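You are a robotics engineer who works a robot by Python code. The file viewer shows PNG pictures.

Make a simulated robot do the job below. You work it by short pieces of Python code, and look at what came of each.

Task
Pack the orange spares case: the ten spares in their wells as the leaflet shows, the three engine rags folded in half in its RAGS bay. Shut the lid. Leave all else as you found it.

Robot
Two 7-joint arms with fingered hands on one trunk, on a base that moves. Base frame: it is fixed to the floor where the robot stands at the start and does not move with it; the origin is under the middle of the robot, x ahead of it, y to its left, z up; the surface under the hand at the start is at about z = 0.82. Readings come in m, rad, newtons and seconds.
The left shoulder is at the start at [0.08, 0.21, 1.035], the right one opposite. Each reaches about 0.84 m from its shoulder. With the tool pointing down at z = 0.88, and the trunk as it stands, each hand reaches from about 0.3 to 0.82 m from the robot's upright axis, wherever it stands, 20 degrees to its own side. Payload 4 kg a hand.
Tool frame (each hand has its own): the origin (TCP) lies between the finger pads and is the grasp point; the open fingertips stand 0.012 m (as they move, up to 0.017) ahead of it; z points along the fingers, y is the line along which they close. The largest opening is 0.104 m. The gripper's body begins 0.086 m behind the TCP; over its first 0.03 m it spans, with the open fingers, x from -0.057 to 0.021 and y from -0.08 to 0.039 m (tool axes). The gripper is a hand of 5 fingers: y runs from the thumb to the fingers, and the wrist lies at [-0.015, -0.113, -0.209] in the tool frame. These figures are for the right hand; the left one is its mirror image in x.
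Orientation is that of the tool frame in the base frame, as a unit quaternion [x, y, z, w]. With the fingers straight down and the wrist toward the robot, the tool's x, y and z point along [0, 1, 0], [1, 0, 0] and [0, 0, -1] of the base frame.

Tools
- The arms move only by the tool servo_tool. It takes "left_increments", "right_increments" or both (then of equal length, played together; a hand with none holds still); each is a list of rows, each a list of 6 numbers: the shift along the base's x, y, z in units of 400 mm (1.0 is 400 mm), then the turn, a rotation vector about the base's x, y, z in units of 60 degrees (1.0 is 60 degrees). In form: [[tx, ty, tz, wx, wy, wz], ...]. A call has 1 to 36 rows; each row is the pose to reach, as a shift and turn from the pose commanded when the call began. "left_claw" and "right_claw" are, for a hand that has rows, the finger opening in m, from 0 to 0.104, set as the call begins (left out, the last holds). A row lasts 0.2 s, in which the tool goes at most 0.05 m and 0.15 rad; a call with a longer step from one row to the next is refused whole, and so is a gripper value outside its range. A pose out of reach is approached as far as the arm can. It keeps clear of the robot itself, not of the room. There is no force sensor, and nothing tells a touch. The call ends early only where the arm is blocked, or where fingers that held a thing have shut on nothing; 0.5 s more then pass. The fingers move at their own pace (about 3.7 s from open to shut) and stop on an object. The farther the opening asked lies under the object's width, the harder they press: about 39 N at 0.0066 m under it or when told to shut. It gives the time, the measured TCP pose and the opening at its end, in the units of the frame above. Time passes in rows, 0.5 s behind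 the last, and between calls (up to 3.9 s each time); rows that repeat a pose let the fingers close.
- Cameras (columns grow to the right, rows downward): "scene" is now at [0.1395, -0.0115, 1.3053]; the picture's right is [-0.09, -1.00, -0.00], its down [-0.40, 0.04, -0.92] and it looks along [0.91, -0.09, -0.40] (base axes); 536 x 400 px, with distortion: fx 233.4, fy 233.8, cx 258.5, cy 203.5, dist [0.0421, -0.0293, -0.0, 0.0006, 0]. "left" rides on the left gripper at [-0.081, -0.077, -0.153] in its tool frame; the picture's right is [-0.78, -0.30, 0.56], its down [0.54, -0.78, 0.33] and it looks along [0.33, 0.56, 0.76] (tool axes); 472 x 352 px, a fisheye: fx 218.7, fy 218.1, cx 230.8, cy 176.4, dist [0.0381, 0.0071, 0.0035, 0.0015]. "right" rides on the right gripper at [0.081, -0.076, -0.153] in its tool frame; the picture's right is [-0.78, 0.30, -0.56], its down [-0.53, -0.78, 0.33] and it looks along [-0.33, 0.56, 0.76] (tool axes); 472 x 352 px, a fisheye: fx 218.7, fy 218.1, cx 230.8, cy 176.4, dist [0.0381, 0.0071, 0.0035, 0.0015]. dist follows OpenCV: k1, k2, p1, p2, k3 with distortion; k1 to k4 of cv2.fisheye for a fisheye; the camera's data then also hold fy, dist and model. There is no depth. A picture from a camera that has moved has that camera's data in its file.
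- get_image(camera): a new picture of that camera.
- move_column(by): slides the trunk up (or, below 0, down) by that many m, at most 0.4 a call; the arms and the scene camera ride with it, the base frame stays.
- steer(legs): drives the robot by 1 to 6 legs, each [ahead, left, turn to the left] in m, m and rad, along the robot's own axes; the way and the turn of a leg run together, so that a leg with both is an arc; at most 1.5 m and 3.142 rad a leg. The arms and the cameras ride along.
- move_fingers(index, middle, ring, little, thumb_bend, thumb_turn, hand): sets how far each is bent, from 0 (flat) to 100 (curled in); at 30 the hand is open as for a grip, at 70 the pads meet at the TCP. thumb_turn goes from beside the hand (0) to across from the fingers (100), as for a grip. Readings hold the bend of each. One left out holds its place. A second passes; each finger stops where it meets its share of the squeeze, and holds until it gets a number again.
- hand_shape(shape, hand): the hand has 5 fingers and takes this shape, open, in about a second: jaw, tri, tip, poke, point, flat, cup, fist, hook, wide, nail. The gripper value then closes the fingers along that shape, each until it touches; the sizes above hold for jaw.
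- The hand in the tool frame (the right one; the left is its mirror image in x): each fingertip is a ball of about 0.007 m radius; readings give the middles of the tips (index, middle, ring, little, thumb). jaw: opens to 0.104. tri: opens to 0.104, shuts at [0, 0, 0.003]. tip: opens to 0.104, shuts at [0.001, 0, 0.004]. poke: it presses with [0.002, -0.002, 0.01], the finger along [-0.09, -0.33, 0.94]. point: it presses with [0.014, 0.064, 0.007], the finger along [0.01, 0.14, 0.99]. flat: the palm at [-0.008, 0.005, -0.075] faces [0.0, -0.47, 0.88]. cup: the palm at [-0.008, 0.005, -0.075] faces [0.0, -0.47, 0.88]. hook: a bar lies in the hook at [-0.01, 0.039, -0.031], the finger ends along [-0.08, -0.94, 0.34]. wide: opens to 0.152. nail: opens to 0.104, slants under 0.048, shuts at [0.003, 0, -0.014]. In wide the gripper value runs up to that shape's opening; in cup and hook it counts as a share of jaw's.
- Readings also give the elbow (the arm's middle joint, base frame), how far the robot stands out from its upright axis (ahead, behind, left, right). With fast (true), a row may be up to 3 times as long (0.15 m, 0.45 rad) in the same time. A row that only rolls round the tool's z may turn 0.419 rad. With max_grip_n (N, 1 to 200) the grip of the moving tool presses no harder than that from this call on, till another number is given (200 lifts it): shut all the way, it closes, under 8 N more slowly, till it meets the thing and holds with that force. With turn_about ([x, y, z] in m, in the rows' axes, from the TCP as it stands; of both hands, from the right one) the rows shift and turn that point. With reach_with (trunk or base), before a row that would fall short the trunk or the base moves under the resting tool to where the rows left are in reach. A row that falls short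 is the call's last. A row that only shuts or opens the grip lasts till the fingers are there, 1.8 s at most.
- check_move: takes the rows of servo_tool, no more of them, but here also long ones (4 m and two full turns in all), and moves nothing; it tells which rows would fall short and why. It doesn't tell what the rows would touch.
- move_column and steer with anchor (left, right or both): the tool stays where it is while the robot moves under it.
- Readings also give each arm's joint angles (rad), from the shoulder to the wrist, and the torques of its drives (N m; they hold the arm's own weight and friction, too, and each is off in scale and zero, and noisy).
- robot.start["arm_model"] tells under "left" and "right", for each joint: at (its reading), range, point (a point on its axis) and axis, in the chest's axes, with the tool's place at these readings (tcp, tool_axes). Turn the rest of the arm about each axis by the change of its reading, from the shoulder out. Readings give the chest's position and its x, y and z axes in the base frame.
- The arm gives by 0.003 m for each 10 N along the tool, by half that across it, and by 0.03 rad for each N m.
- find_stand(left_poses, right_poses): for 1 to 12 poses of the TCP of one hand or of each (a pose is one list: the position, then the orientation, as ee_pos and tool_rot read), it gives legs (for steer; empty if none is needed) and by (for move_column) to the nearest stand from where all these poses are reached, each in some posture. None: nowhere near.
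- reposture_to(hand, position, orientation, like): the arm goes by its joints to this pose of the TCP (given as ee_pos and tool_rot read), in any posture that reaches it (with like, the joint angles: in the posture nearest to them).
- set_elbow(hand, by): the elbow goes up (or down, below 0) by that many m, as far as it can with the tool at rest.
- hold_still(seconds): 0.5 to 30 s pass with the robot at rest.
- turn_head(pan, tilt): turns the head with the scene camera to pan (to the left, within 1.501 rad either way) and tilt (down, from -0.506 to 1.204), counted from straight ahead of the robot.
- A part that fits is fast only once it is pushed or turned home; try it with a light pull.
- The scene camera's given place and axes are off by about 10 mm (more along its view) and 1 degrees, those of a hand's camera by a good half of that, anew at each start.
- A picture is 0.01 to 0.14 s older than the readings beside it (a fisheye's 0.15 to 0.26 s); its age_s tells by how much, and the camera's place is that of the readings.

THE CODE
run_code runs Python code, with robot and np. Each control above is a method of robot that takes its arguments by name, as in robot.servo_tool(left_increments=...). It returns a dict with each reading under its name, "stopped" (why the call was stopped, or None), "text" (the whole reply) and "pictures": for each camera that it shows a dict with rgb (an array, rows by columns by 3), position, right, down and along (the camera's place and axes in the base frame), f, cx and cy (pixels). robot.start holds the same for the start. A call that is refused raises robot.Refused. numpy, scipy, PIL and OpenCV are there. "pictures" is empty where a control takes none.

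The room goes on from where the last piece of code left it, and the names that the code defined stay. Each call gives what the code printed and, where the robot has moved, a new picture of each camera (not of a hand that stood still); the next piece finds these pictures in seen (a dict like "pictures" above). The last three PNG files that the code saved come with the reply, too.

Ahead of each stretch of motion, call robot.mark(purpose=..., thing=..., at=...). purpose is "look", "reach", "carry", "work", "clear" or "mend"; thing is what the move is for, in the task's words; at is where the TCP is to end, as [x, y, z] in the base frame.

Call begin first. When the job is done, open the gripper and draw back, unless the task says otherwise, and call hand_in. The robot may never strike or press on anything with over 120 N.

Request:
begin()

```text
The code runs in /workdir/runs/start0.
time_s: 0.0
left_ee_pos: [0.5697, 0.1608, 1.1155]
left_tool_rot: [0.706, 0.708, -0.001, -0.001]
left_opening: 0.1037
left_shape: jaw
left_bend: [30.0, 30.0, 30.0, 30.0, 30.0, 97.0]
left_fingertips: [[-0.0061, 0.058, 0.0031], [0.0106, 0.0589, 0.0046], [0.0278, 0.06, -0.0001], [0.043, 0.0568, -0.0193], [-0.0002, -0.0593, 0.0023]]
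left_joint angles: [-0.599, 1.841, 0.757, 1.192, -1.134, -1.869, -0.463]
left_joint torques: [-0.36, 13.66, -2.95, -1.16, 0.57, 0.85, -0.22]
left_elbow: [0.314, 0.034, 1.101]
right_ee_pos: [0.4883, -0.2798, 1.0443]
right_tool_rot: [0.705, 0.71, 0.0, 0.001]
right_opening: 0.1037
right_shape: jaw
right_bend: [30.0, 30.0, 30.0, 30.0, 30.0, 97.0]
right_fingertips: [[0.006, 0.0575, 0.0031], [-0.0102, 0.0585, 0.0041], [-0.0284, 0.0596, -0.0001], [-0.0432, 0.0566, -0.0191], [-0.0004, -0.0581, 0.0027]]
right_joint angles: [1.037, 1.728, -0.85, 1.665, 1.405, -1.747, 0.585]
right_joint torques: [0.24, 8.14, 3.42, -0.79, -0.49, 0.46, -0.08]
right_elbow: [0.219, -0.474, 1.069]
trunk travel left (down, up): [-0.41, 0.43]
robot x, y, heading: [-0.0001, 0.0003, -0.004]
stands out: [0.65, 0.27, 0.3, 0.55]
chest position: [0.0029, -0.0012, 1.0349]
chest axes: [[1.0, 0.0001, -0.0028], [-0.0001, 1.0, 0.0012], [0.0028, -0.0012, 1.0]]
head pan, tilt: [-0.094, 0.412]
at 0 s; pictures: scene, right, left
```

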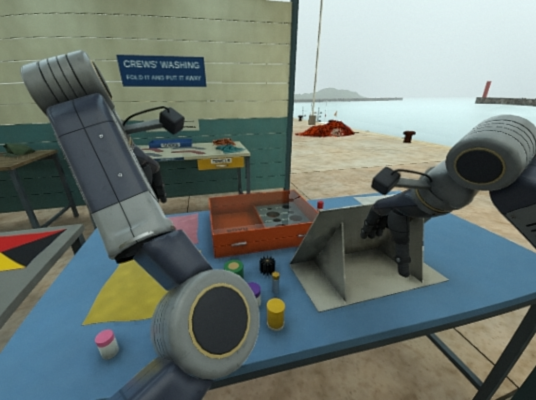

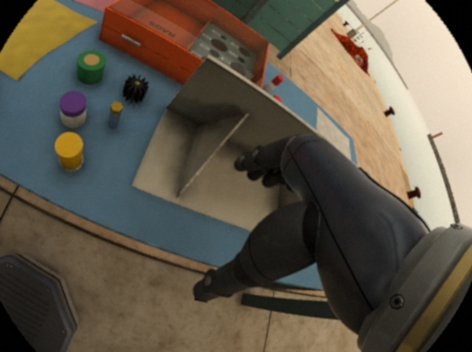

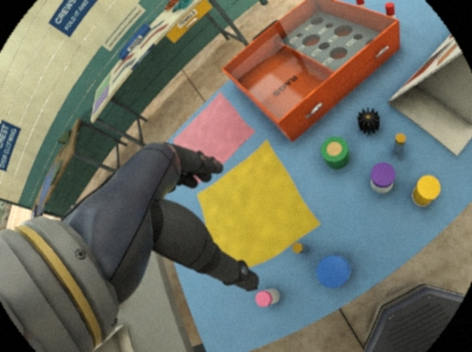

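```python
from PIL import Image
import cv2, json
s=robot.start
print(s.keys())
for k,v in s['pictures'].items():
    print(k,{a:b for a,b in v.items() if a!='rgb'})
    Image.fromarray(v['rgb']).resize((v['rgb'].shape[1]*3,v['rgb'].shape[0]*3),Image.LANCZOS).save(f'{k}.png')
print(s['arm_model'])
```

```text
dict_keys(['stopped', 'text', 'time_s', 'left_ee_pos', 'left_tool_rot', 'left_opening', 'left_shape', 'left_bend', 'left_fingertips', 'left_joint angles', 'left_joint torques', 'left_elbow', 'right_ee_pos', 'right_tool_rot', 'right_opening', 'right_shape', 'right_bend', 'right_fingertips', 'right_joint angles', 'right_joint torques', 'right_elbow', 'trunk travel left (down, up)', 'robot x, y, heading', 'stands out', 'chest position', 'chest axes', 'head pan, tilt', 'pictures', 'arm_model'])
scene {'position': array([ 0.1395, -0.0115,  1.3053]), 'right': array([-9.410e-02, -9.956e-01, -9.000e-04]), 'down': array([-0.4016,  0.0388, -0.915 ]), 'along': array([ 0.9109, -0.0858, -0.4035]), 'f': 233.4, 'cx': 258.5, 'cy': 203.5, 'fy': 233.8, 'dist': array([ 0.0421, -0.0293, -0.    ,  0.0006,  0.    ]), 'model': 'radial', 'age_s': 0.038}
right {'position': array([ 0.4108, -0.1986,  1.197 ]), 'right': array([ 0.3001, -0.774 ,  0.5576]), 'down': array([-0.773 , -0.5398, -0.3333]), 'along': array([ 0.5589, -0.331 , -0.7603]), 'f': 218.7, 'cx': 230.8, 'cy': 176.4, 'fy': 218.1, 'dist': array([0.0381, 0.0071, 0.0035, 0.0015]), 'model': 'fisheye', 'age_s': 0.165}
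left {'position': array([0.4928, 0.079 , 1.2691]), 'right': array([-0.2964, -0.7752, -0.5577]), 'down': array([-0.7774,  0.5351, -0.3306]), 'along': array([ 0.5548,  0.3356, -0.7613]), 'f': 218.7, 'cx': 230.8, 'cy': 176.4, 'fy': 218.1, 'dist': array([0.0381, 0.0071, 0.0035, 0.0015]), 'model': 'fisheye', 'age_s': 0.206}
{'left': {'at': [-0.5983, 1.84097, 0.75712, 1.19189, -1.13411, -1.86837, -0.46304], 'range': [[-1.8675, 1.8675], [-1.15192, 2.16421], [-2.56563, 2.56563], [0.03491, 2.56563], [-2.86234, 2.86234], [-2.00713, 2.00713], [-3.00197, 3.00197]], 'point': [[0.0769, 0.2113, 0.0701], [0.0771, 0.2112, 0.0001], [0.1487, 0.1624, 0.0243], [0.3113, 0.0349, 0.067], [0.3464, 0.0911, 0.1392], [0.4491, 0.1786, 0.2923], [0.4914, 0.1785, 0.2365]], 'axis': [[-0.0028, 0.0012, 1.0], [-0.5633, -0.8262, -0.0006], [-0.7955, 0.5426, -0.2697], [-0.5627, -0.4965, 0.661], [-0.5031, -0.4288, -0.7504], [0.3564, -0.8939, 0.2719], [-0.6052, 0.0009, 0.7961]], 'slides': [False, False, False, False, False, False, False], 'tcp': [0.5634, 0.1633, 0.0835], 'tool_axes': [[-0.0008, 1.0, -0.0017], [1.0, 0.0008, 0.0042], [0.0042, -0.0017, -1.0]]}, 'right': {'at': [1.03655, 1.72788, -0.8498, 1.66435, 1.40499, -1.7469, 0.58434], 'range': [[-1.8675, 1.8675], [-1.15192, 2.16421], [-2.56563, 2.56563], [0.03491, 2.56563], [-2.86234, 2.86234], [-2.00713, 2.00713], [-3.00197, 3.00197]], 'point': [[0.0769, -0.2087, 0.0706], [0.0771, -0.2088, 0.0006], [0.1223, -0.2853, 0.0149], [0.216, -0.4732, 0.0351], [0.257, -0.4044, 0.0918], [0.3676, -0.2923, 0.2214], [0.4101, -0.2923, 0.1658]], 'axis': [[0.0028, -0.0012, -1.0], [-0.8606, -0.5092, -0.0018], [0.5025, -0.8499, 0.1588], [-0.6301, -0.2342, 0.7404], [0.5425, 0.5495, 0.6355], [0.444, -0.8297, 0.3384], [0.6071, 0.0008, -0.7946]], 'slides': [False, False, False, False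, False, False, False], 'tcp': [0.4824, -0.2774, 0.0129], 'tool_axes': [[-0.0068, 1.0, -0.0042], [1.0, 0.0068, 0.0066], [0.0066, -0.0041, -1.0]]}}
at 0 s; pictures: scene.png, right.png, left.png
```

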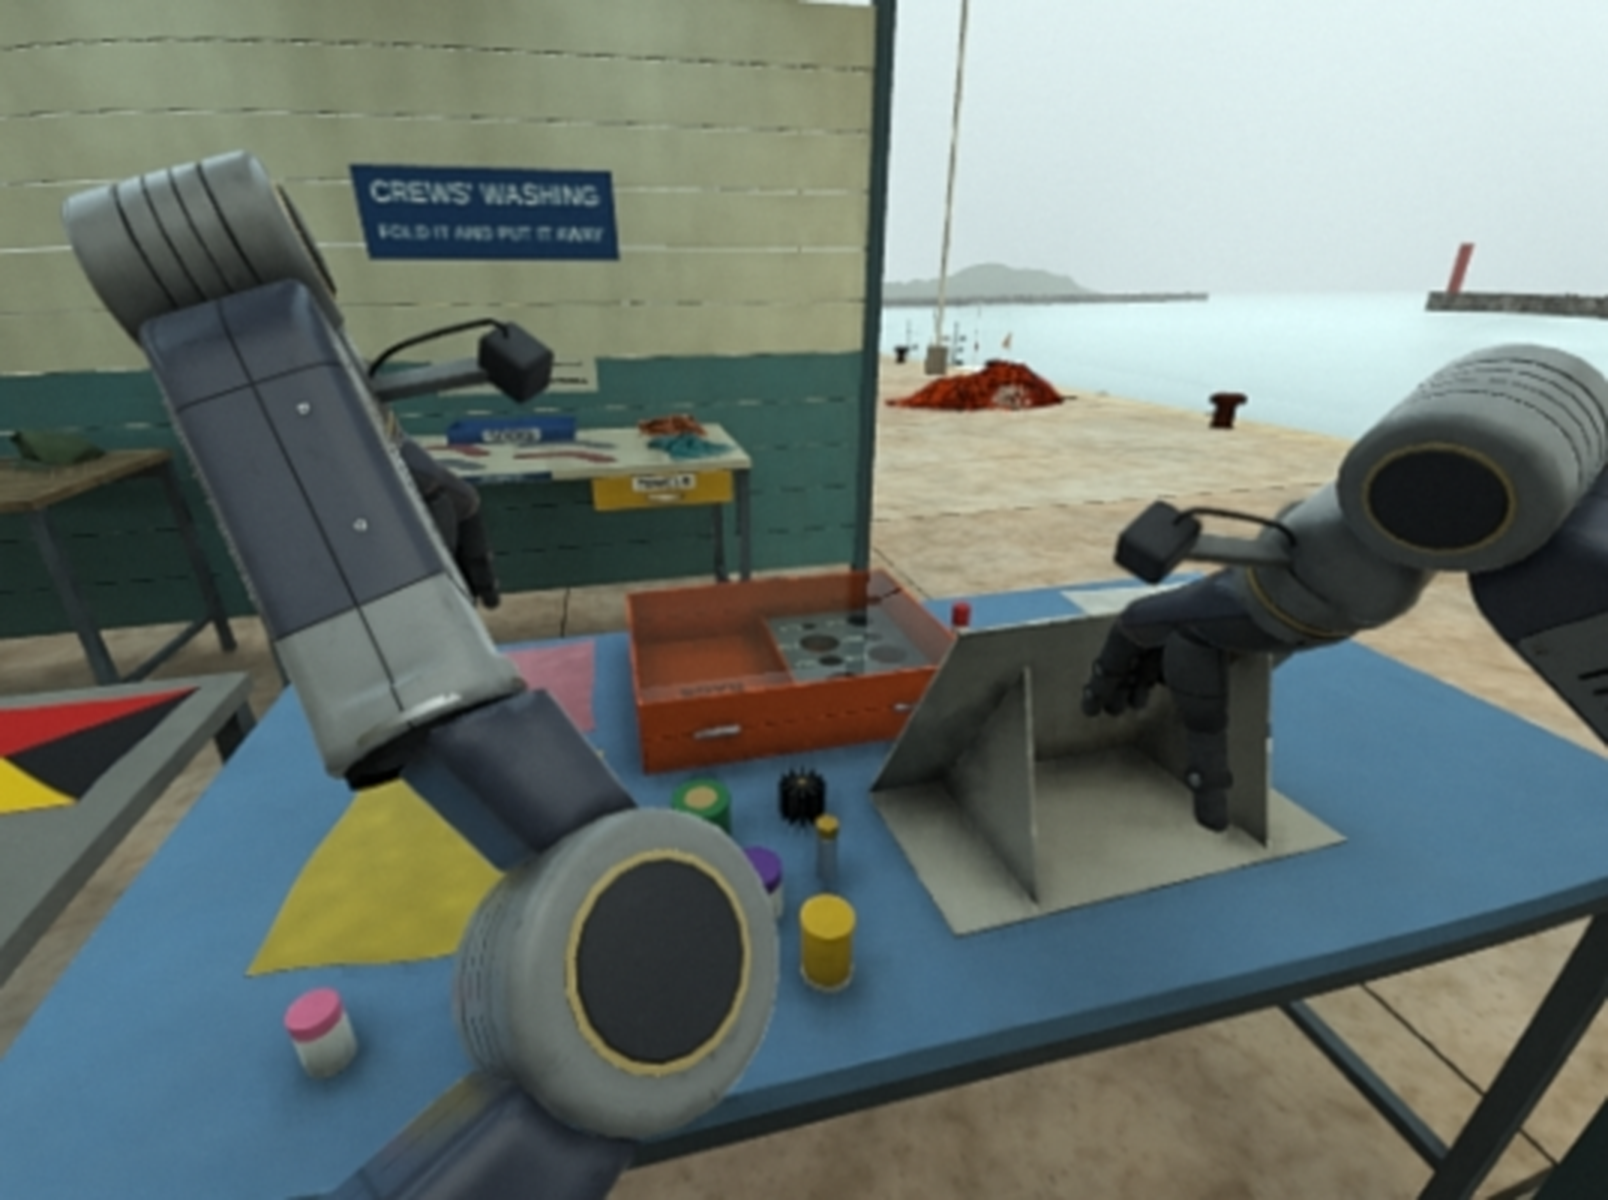

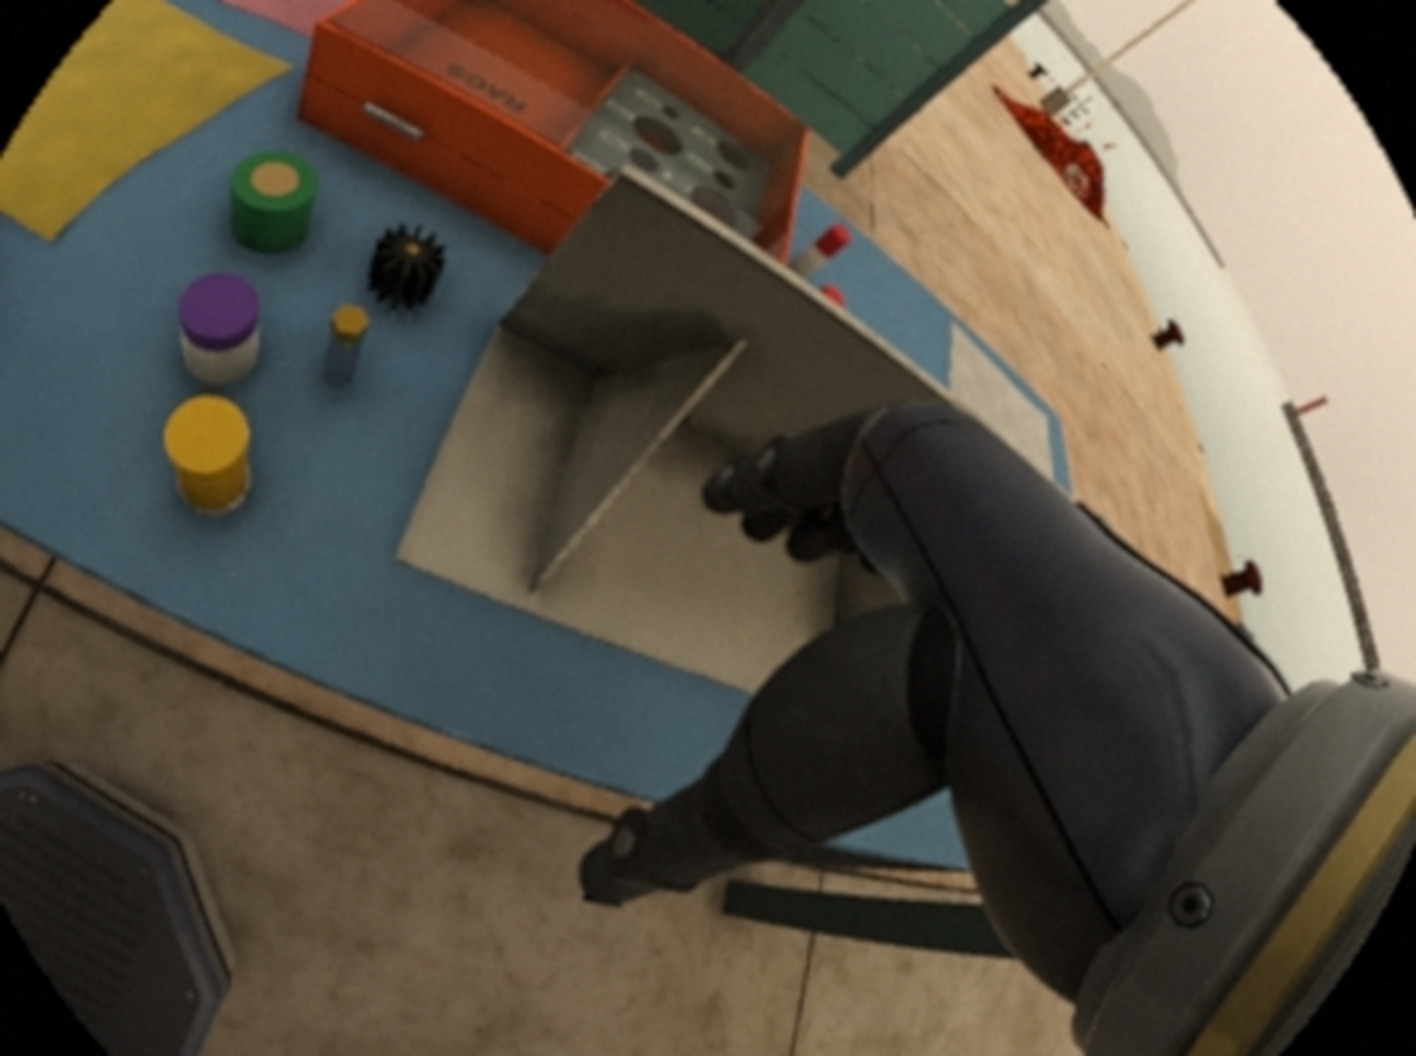

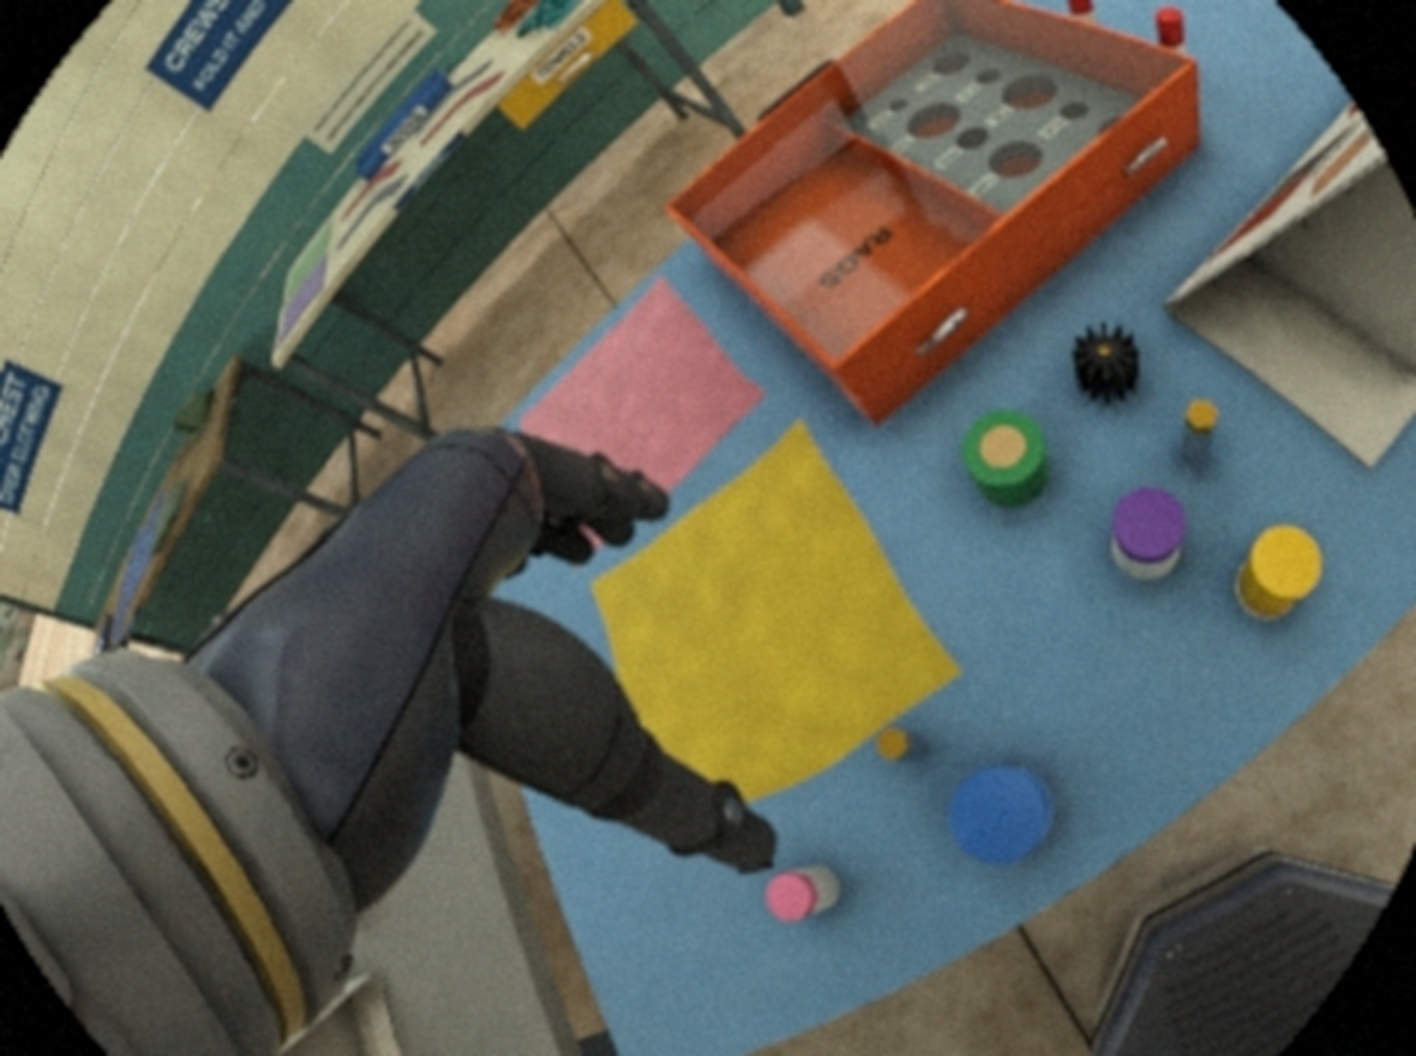

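```python
import numpy as np, cv2
from PIL import Image, ImageDraw
from scipy.spatial.transform import Rotation as R
np.set_printoptions(precision=4,suppress=True,linewidth=160)
def camR(c):
    M=np.array([c['right'],c['down'],c['along']],float)
    u,_,vt=np.linalg.svd(M); return u@vt
def KK(c): return np.array([[c['f'],0,c['cx']],[0,c.get('fy',c['f']),c['cy']],[0,0,1.]])
def proj(c,P):
    P=np.atleast_2d(np.array(P,float)); X=(P-c['position'])@camR(c).T
    d=c['dist']
    if c['model']=='fisheye':
        r=np.hypot(X[:,0],X[:,1]); th=np.arctan2(r,X[:,2])
        td=th*(1+d[0]*th**2+d[1]*th**4+d[2]*th**6+d[3]*th**8)
        k=td/np.maximum(r,1e-9); x=X[:,0]*k;y=X[:,1]*k
        bad=th>1.5
    else:
        z=np.maximum(X[:,2],1e-6); a=X[:,0]/z;b=X[:,1]/z;r2=a*a+b*b
        k=1+d[0]*r2+d[1]*r2**2+d[4]*r2**3
        x=a*k+2*d[2]*a*b+d[3]*(r2+2*a*a); y=b*k+d[2]*(r2+2*b*b)+2*d[3]*a*b
        bad=(X[:,2]<=0)|(r2>2.6)
    uv=np.c_[c['f']*x+c['cx'],c['fy']*y+c['cy']]
    uv[bad]=-1e4
    return uv
def ray(c,uv):
    uv=np.atleast_2d(np.array(uv,float)).reshape(-1,1,2)
    if c['model']=='fisheye':
        x=(uv[:,0,0]-c['cx'])/c['f'];y=(uv[:,0,1]-c['cy'])/c['fy'];td=np.hypot(x,y);th=td.copy();d=c['dist']
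        for _ in range(20):
            f=th*(1+d[0]*th**2+d[1]*th**4+d[2]*th**6+d[3]*th**8)-td
            th-=f/(1+3*d[0]*th**2+5*d[1]*th**4+7*d[2]*th**6+9*d[3]*th**8)
        s=np.sin(th)/np.maximum(td,1e-9); X=np.c_[x*s,y*s,np.cos(th)]
    else:
        p=cv2.undistortPointsIter(uv,KK(c),np.array(c['dist'],float),None,None,(3,50,1e-9)).reshape(-1,2)
        X=np.c_[p,np.ones(len(p))]; X/=np.linalg.norm(X,axis=1)[:,None]
    return X@camR(c)
def onz(c,uv,z):
    d=ray(c,uv); t=(z-c['position'][2])/d[:,2]; return c['position']+d*t[:,None]
def tri(obs):
    A=np.zeros((3,3));b=np.zeros(3)
    for c,uv in obs:
        d=ray(c,uv)[0];M=np.eye(3)-np.outer(d,d);A+=M;b+=M@c['position']
    P=np.linalg.solve(A,b)
    return P,[ (proj(c,P)[0]-uv).round(1) for c,uv in obs]
def ortho(c,z,xr,yr,res=0.001,grid=0.05,name=None):
    xs=np.arange(xr[1],xr[0],-res);ys=np.arange(yr[1],yr[0],-res)
    X,Y=np.meshgrid(xs,ys,indexing='ij');P=np.c_[X.ravel(),Y.ravel(),np.full(X.size,z)]
    uv=proj(c,P).astype(np.float32)
    im=cv2.remap(c['rgb'],uv[:,0].reshape(X.shape),uv[:,1].reshape(X.shape),cv2.INTER_CUBIC)
    im=Image.fromarray(im);dr=ImageDraw.Draw(im,'RGBA')
    if grid:
        for x in np.arange(np.ceil(xr[0]/grid)*grid,xr[1],grid):
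            r=(xr[1]-x)/res;dr.line([(0,r),(im.width,r)],fill=(255,255,255,60));dr.text((2,r),f'{x:.2f}',fill=(255,255,0,255))
        for y in np.arange(np.ceil(yr[0]/grid)*grid,yr[1],grid):
            r=(yr[1]-y)/res;dr.line([(r,0),(r,im.height)],fill=(255,255,255,60));dr.text((r,2),f'{y:.2f}',fill=(255,255,0,255))
    if name: im.save(name)
    return im
def crop(c,x0,y0,x1,y1,k,name,pts=None,ticks=True):
    im=Image.fromarray(c['rgb'][y0:y1,x0:x1]).resize(((x1-x0)*k,(y1-y0)*k),Image.BICUBIC)
    dr=ImageDraw.Draw(im)
    if ticks:
        st=10 if k>=6 else 20
        for x in range(int(np.ceil(x0/st))*st,x1,st): dr.line([((x-x0+.5)*k,0),((x-x0+.5)*k,8)],fill='yellow');dr.text(((x-x0+.5)*k+2,8),str(x),fill='yellow')
        for y in range(int(np.ceil(y0/st))*st,y1,st): dr.line([(0,(y-y0+.5)*k),(8,(y-y0+.5)*k)],fill='yellow');dr.text((10,(y-y0+.5)*k-4),str(y),fill='yellow')
    if pts is not None:
        for u,v in np.atleast_2d(pts):
            a=(u-x0+.5)*k;b=(v-y0+.5)*k; dr.ellipse([a-2,b-2,a+2,b+2],fill='cyan')
    if name: im.save(name)
    return im
P0=robot.start['pictures']
S,L,Rr=P0['scene'],P0['left'],P0['right']
t=lambda u,v:np.array([(u+.5)/3-.5,(v+.5)/3-.5])
print('case BL',tri([(S,t(645,772)),(L,t(878,423)),(Rr,t(300,117))]))
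print('stand corner',tri([(S,t(957,935)),(L,t(1373,465)),(Rr,t(398,558))]))
print('yellow top',tri([(S,t(828,915)),(L,t(1286,562)),(Rr,t(207,435))]))
print('green top',tri([(S,t(701,797)),(L,t(1003,446)),(Rr,t(274,179))]))
print('pink top',tri([(S,t(314,1010)),(L,t(790,897))]))
print('case top far left',tri([(S,t(628,595)),(L,t(670,208))]))
print('case top near left',tri([(S,t(638,702)),(L,t(836,368)),(Rr,t(320,25))]))
print('case top far right',tri([(S,t(888,568)),(Rr,t(808,130))]))
print('stand top',tri([(S,t(960,632)),(Rr,t(625,170))]))
ortho(S,0.82,(0.2,1.4),(-1.1,0.7),0.00125,0.1,'o1.png')
ortho(L,0.82,(0.2,1.3),(-0.6,0.7),0.001,0.1,'o2.png')
ortho(S,0.0,(0.2,4),(-2.5,2.5),0.004,0.5,'o3.png')
```

```text
case BL (array([0.7965, 0.0831, 0.8268]), [array([-2.7, -0.3]), array([ 2.5, -0.7]), array([1.1, 0.5])])
stand corner (array([ 0.5538, -0.195 ,  0.8161]), [array([-2.6,  1.7]), array([ 2.7, -0.9]), array([ 2.1, -1.2])])
yellow top (array([ 0.5306, -0.0789,  0.8751]), [array([-3.7,  1.7]), array([ 4.3, -0.6]), array([ 3.3, -1.7])])
green top (array([0.6964, 0.0196, 0.8656]), [array([-3.3,  0. ]), array([ 3.3, -0.5]), array([2.2, 0.2])])
pink top (array([0.5023, 0.2793, 0.8629]), [array([-3.8, -0.4]), array([ 3.2, -1.7])])
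case top far left (array([1.1491, 0.1277, 0.8931]), [array([-1.3,  0.5]), array([ 0.9, -1.6])])
case top near left (array([0.7947, 0.0831, 0.9158]), [array([-2.6,  0.3]), array([ 2.8, -1.6]), array([ 1. , -0.1])])
case top far right (array([ 1.0722, -0.2611,  0.9559]), [array([ 0. , -0.4]), array([-0.5,  0.4])])
stand top (array([ 0.5793, -0.1843,  1.0902]), [array([-0.2, -0.5]), array([-0.6,  1.2])])
at 0 s; pictures: o1.png, o2.png, o3.png
```

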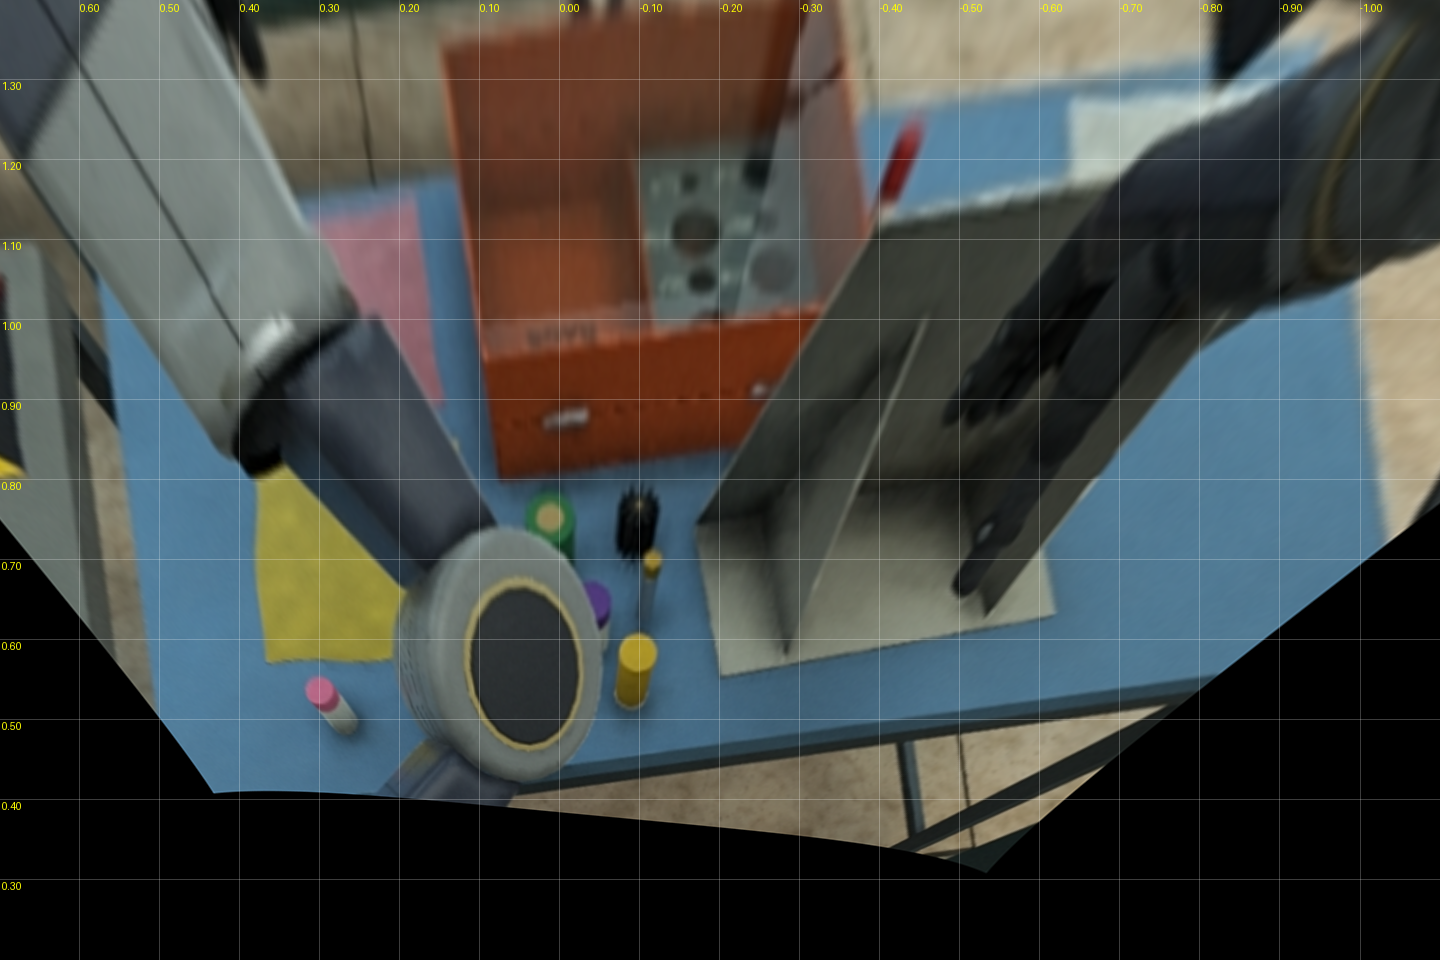

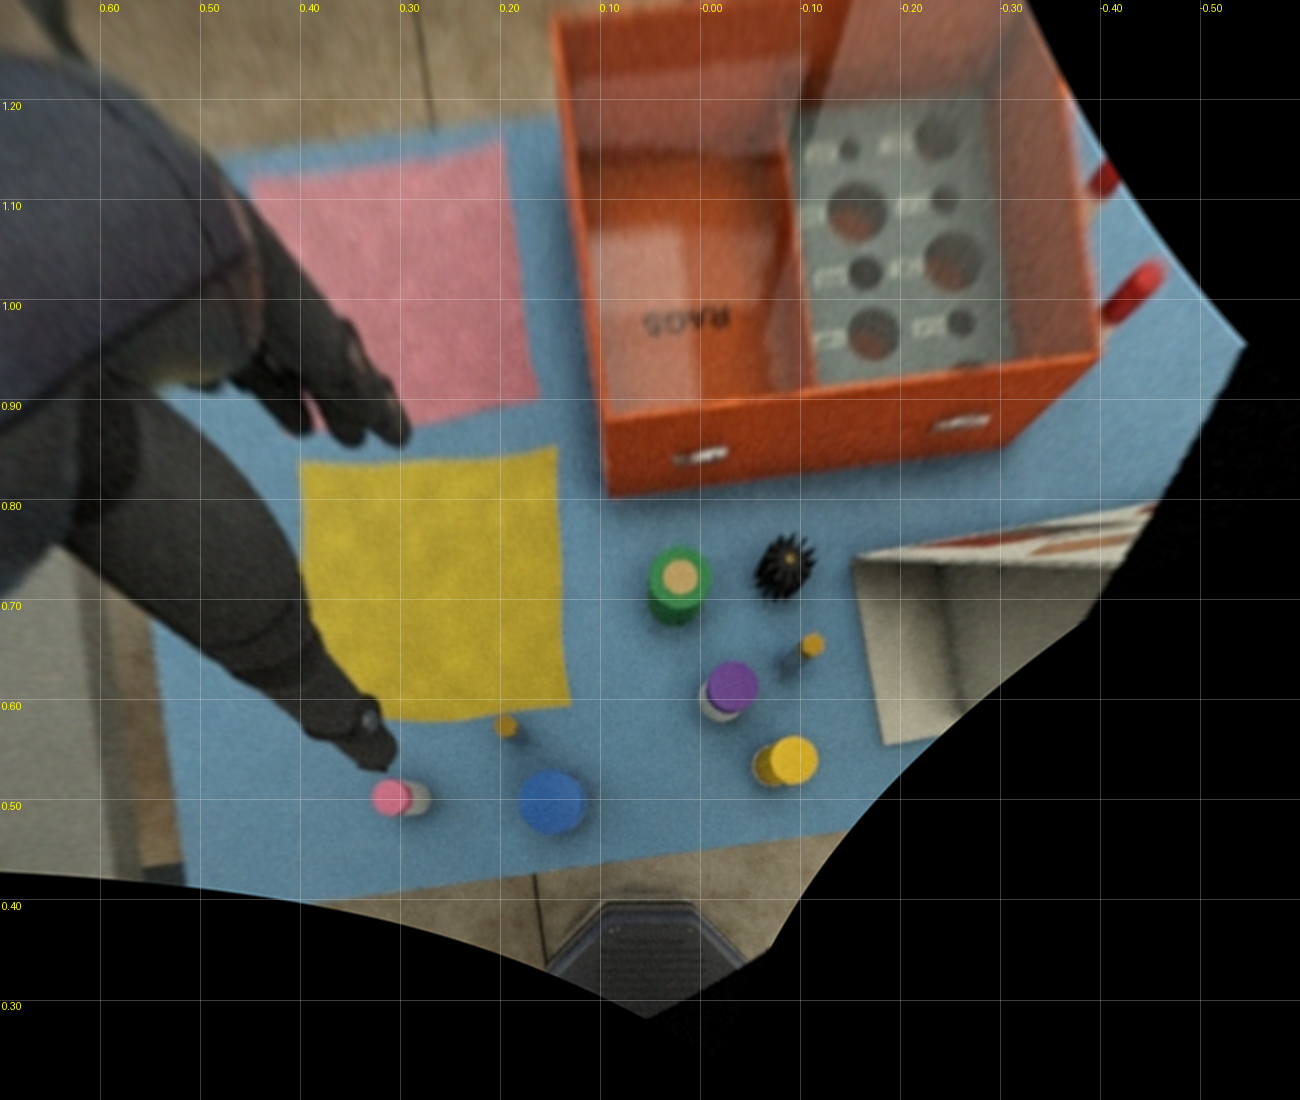

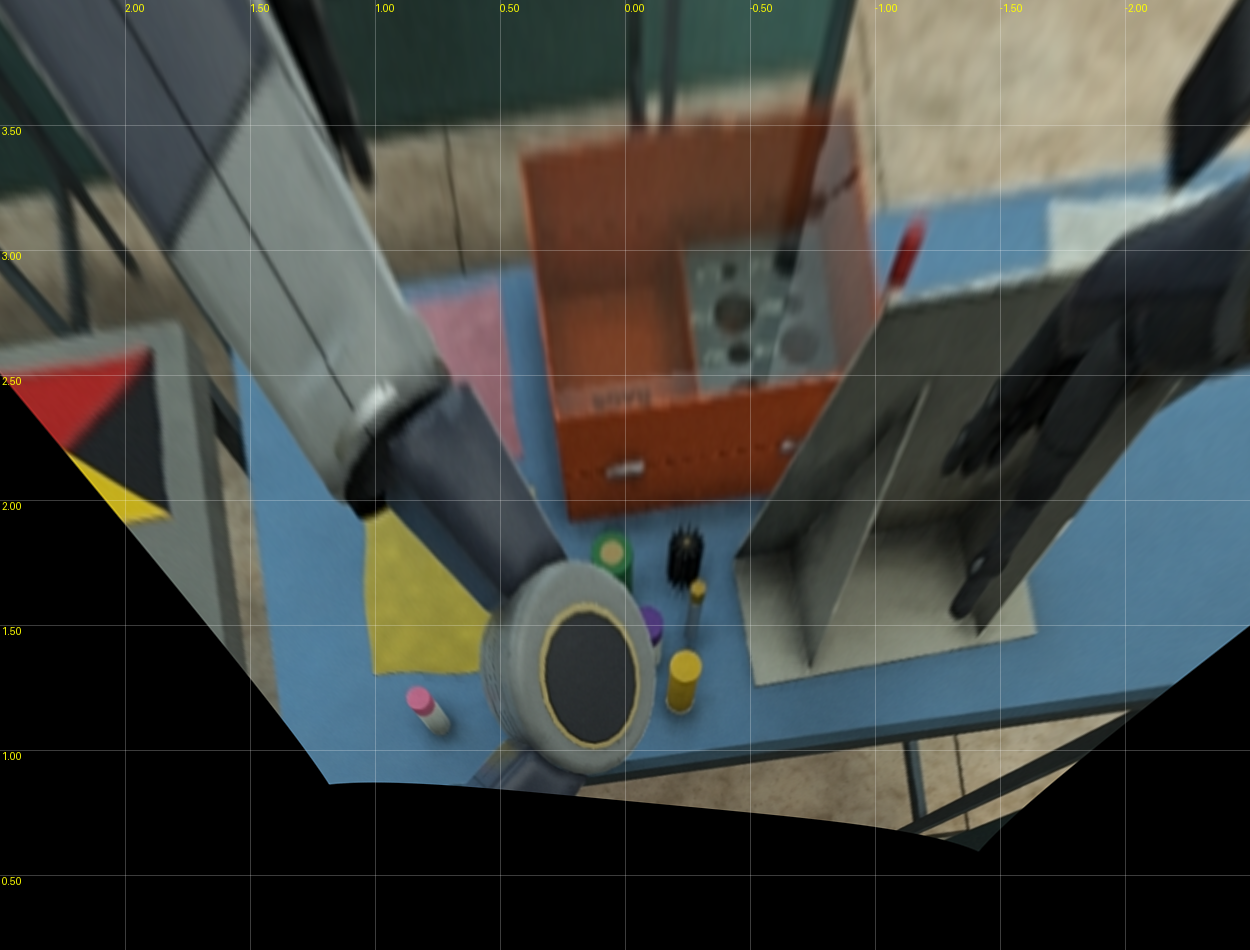

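```python
LOG=[]
def snap(cam,tag=''):
    r=robot.get_image(camera=cam); c=r['pictures'][cam]; c=dict(c); c['cam']=cam; c['tag']=tag; c['r']={k:v for k,v in r.items() if k not in('pictures','text')}
    LOG.append(c); return c
def big(c,name,k=3):
    crop(c,0,0,c['rgb'].shape[1],c['rgb'].shape[0],k,name)
robot.mark(purpose='look',thing='spares, rags and the way round the table',at=[0.488,-0.28,1.29])
r=robot.move_column(by=0.25)
r=robot.turn_head(pan=-0.55,tilt=0.7)
print(r['text'])
S1=snap('scene','high right'); big(S1,'a.png')
print({k:v for k,v in S1.items() if k!='rgb'})
```

```text
time_s: 4.9
left_ee_pos: [0.5698, 0.1605, 1.3654]
left_tool_rot: [0.706, 0.708, 0.0, -0.001]
left_opening: 0.1037
left_shape: jaw
left_bend: [30.0, 30.0, 30.0, 30.0, 30.0, 97.0]
left_fingertips: [[-0.0061, 0.058, 0.0031], [0.0106, 0.0589, 0.0046], [0.0278, 0.06, -0.0001], [0.043, 0.0568, -0.0193], [-0.0002, -0.0593, 0.0023]]
left_joint angles: [-0.599, 1.838, 0.756, 1.196, -1.133, -1.871, -0.464]
left_joint torques: [-0.6, 13.62, -2.93, -1.46, 0.53, 0.86, -0.22]
left_elbow: [0.314, 0.033, 1.351]
right_ee_pos: [0.4888, -0.28, 1.2939]
right_tool_rot: [0.705, 0.71, -0.001, 0.001]
right_opening: 0.1037
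right_shape: jaw
right_bend: [30.0, 30.0, 30.0, 30.0, 30.0, 97.0]
right_fingertips: [[0.006, 0.0575, 0.0031], [-0.0102, 0.0585, 0.0041], [-0.0284, 0.0596, -0.0001], [-0.0432, 0.0566, -0.0191], [-0.0004, -0.0581, 0.0027]]
right_joint angles: [1.037, 1.726, -0.85, 1.667, 1.405, -1.747, 0.585]
right_joint torques: [-0.03, 7.94, 3.38, -1.01, -0.51, 0.49, -0.07]
right_elbow: [0.219, -0.475, 1.319]
trunk travel left (down, up): [-0.66, 0.18]
robot x, y, heading: [-0.0001, 0.0003, -0.004]
stands out: [0.65, 0.27, 0.3, 0.55]
chest position: [0.0037, -0.0015, 1.2855]
chest axes: [[1.0, 0.0001, -0.0028], [-0.0001, 1.0, 0.0012], [0.0028, -0.0012, 1.0]]
head pan, tilt: [-0.55, 0.702]
{'position': array([ 0.1166, -0.0521,  1.5265]), 'right': array([-0.5219, -0.853 ,  0.0005]), 'down': array([-0.5522,  0.3375, -0.7623]), 'along': array([ 0.6501, -0.3981, -0.6472]), 'f': 233.4, 'cx': 258.5, 'cy': 203.5, 'fy': 233.8, 'dist': array([ 0.0421, -0.0293, -0.    ,  0.0006,  0.    ]), 'model': 'radial', 'age_s': 0.037, 'cam': 'scene', 'tag': 'high right', 'r': {'stopped': None, 'taken': ''}}
at 5 s; pictures: scene, right, left, a.png
```

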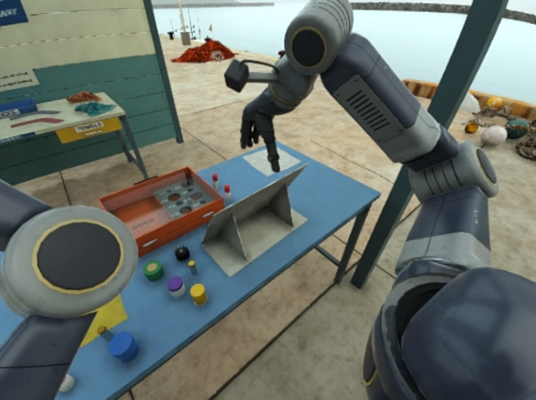

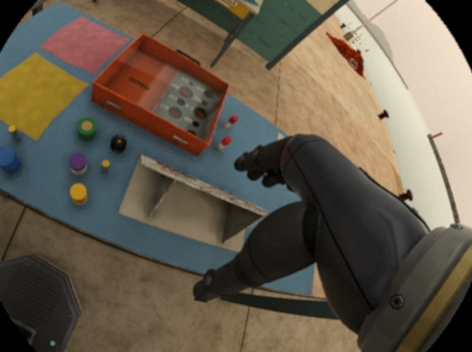

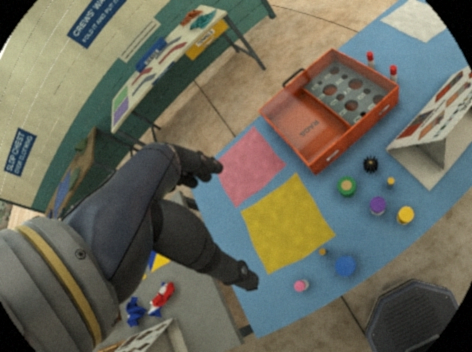

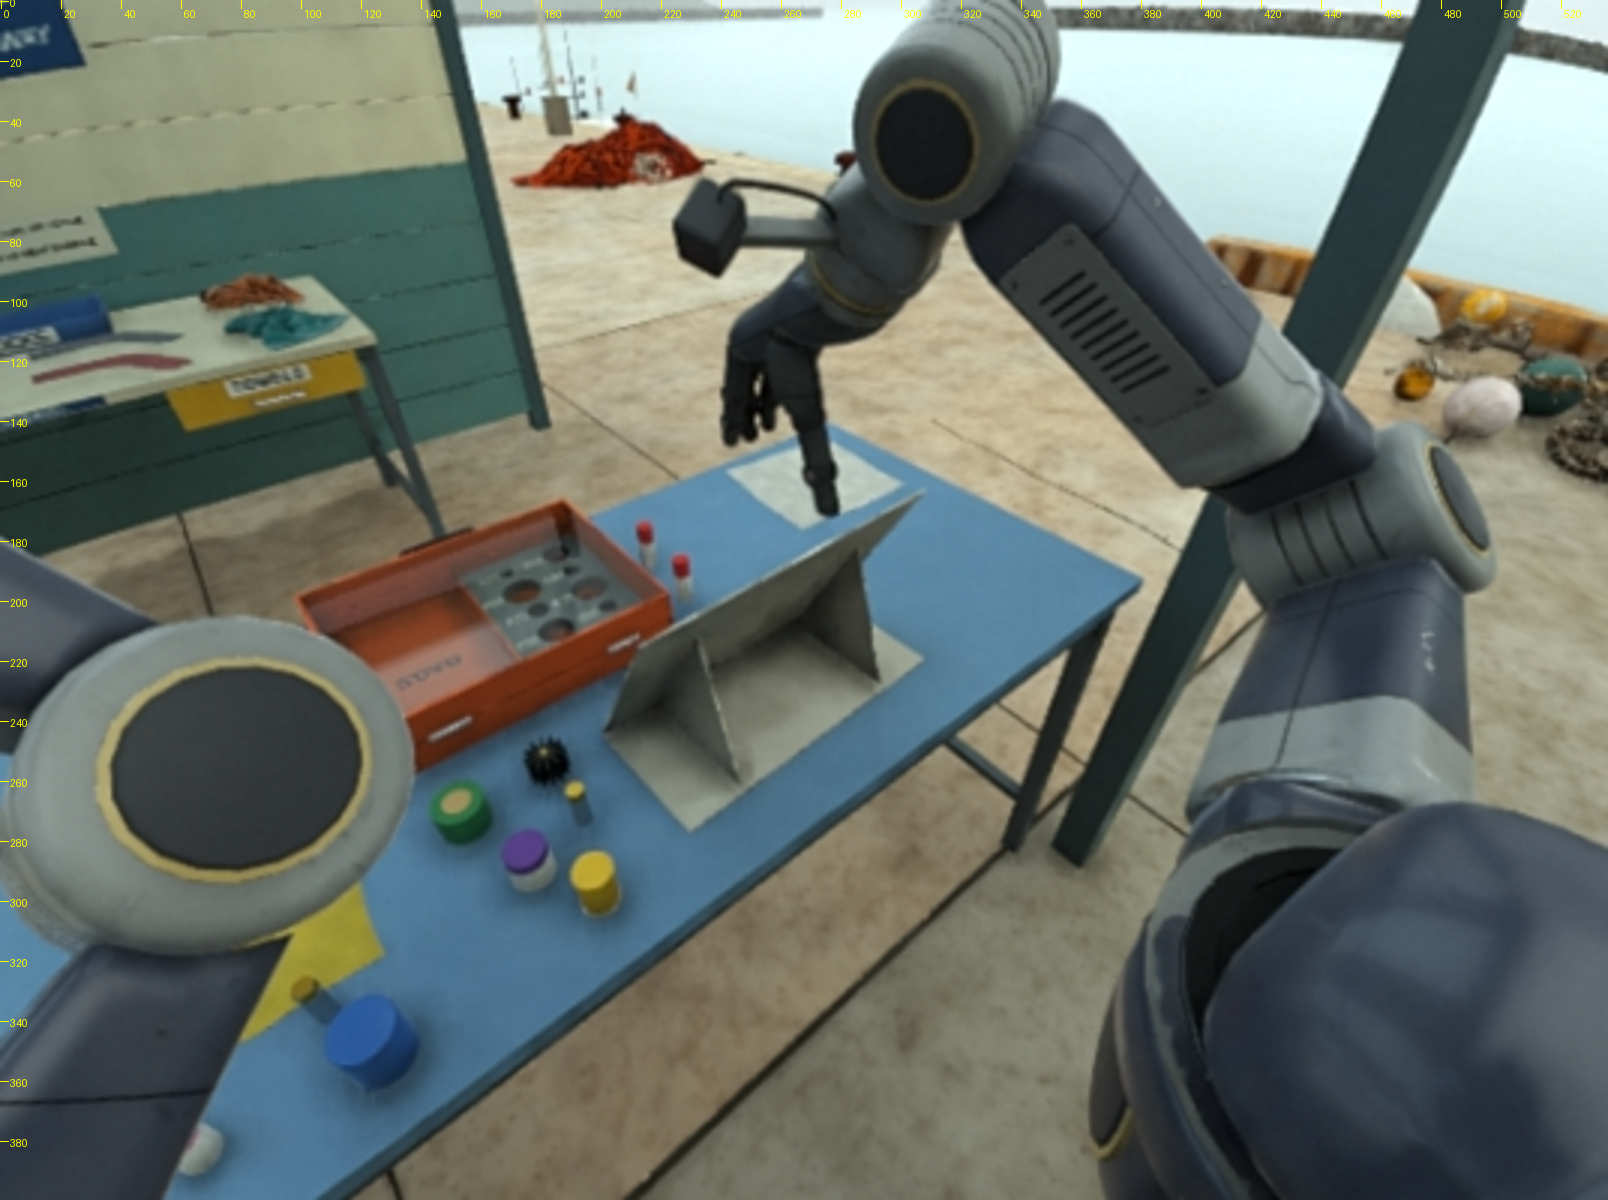

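```python
L1=snap('left','high'); R1=snap('right','high')
big(L1,'a.png'); big(R1,'b.png'); crop(L1,330,0,472,200,7,'c.png')
for c in (L1,R1): print({k:v for k,v in c.items() if k!='rgb'})
print('post',onz(S1,[[356,284]],0),'leg',onz(S1,[[338,282]],0))
print('table corners',onz(S1,[[380,193],[277,141]],0.82))
print('far post',onz(S1,[[180,142]],0),'far table leg',onz(S1,[[146,178],[130,161]],0))
print('buoys',onz(S1,[[470,133],[494,146],[525,158]],0))
```

```text
{'position': array([0.4932, 0.0786, 1.5189]), 'right': array([-0.2967, -0.7748, -0.5583]), 'down': array([-0.7778,  0.5352, -0.3294]), 'along': array([ 0.554 ,  0.3365, -0.7615]), 'f': 218.7, 'cx': 230.8, 'cy': 176.4, 'fy': 218.1, 'dist': array([0.0381, 0.0071, 0.0035, 0.0015]), 'model': 'fisheye', 'age_s': 0.205, 'cam': 'left', 'tag': 'high', 'r': {'stopped': None, 'taken': ''}}
{'position': array([ 0.4114, -0.1989,  1.4468]), 'right': array([ 0.3007, -0.7743,  0.5569]), 'down': array([-0.7733, -0.5397, -0.3329]), 'along': array([ 0.5583, -0.3305, -0.761 ]), 'f': 218.7, 'cx': 230.8, 'cy': 176.4, 'fy': 218.1, 'dist': array([0.0381, 0.0071, 0.0035, 0.0015]), 'model': 'fisheye', 'age_s': 0.164, 'cam': 'right', 'tag': 'high', 'r': {'stopped': None, 'taken': ''}}
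post [[ 0.5309 -1.1222  0.    ]] leg [[ 0.608  -1.0243  0.    ]]
table corners [[ 0.5841 -1.0348  0.82  ]
 [ 1.3196 -0.9358  0.82  ]]
far post [[ 3.4177 -0.7373  0.    ]] far table leg [[ 2.7094 -0.1239  0.    ]
 [ 3.2102 -0.0334  0.    ]]
buoys [[ 1.3824 -4.6241  0.    ]
 [ 0.9918 -4.4465 -0.    ]
 [ 0.6207 -4.4288  0.    ]]
at 5 s; pictures: a.png, b.png, c.png
```

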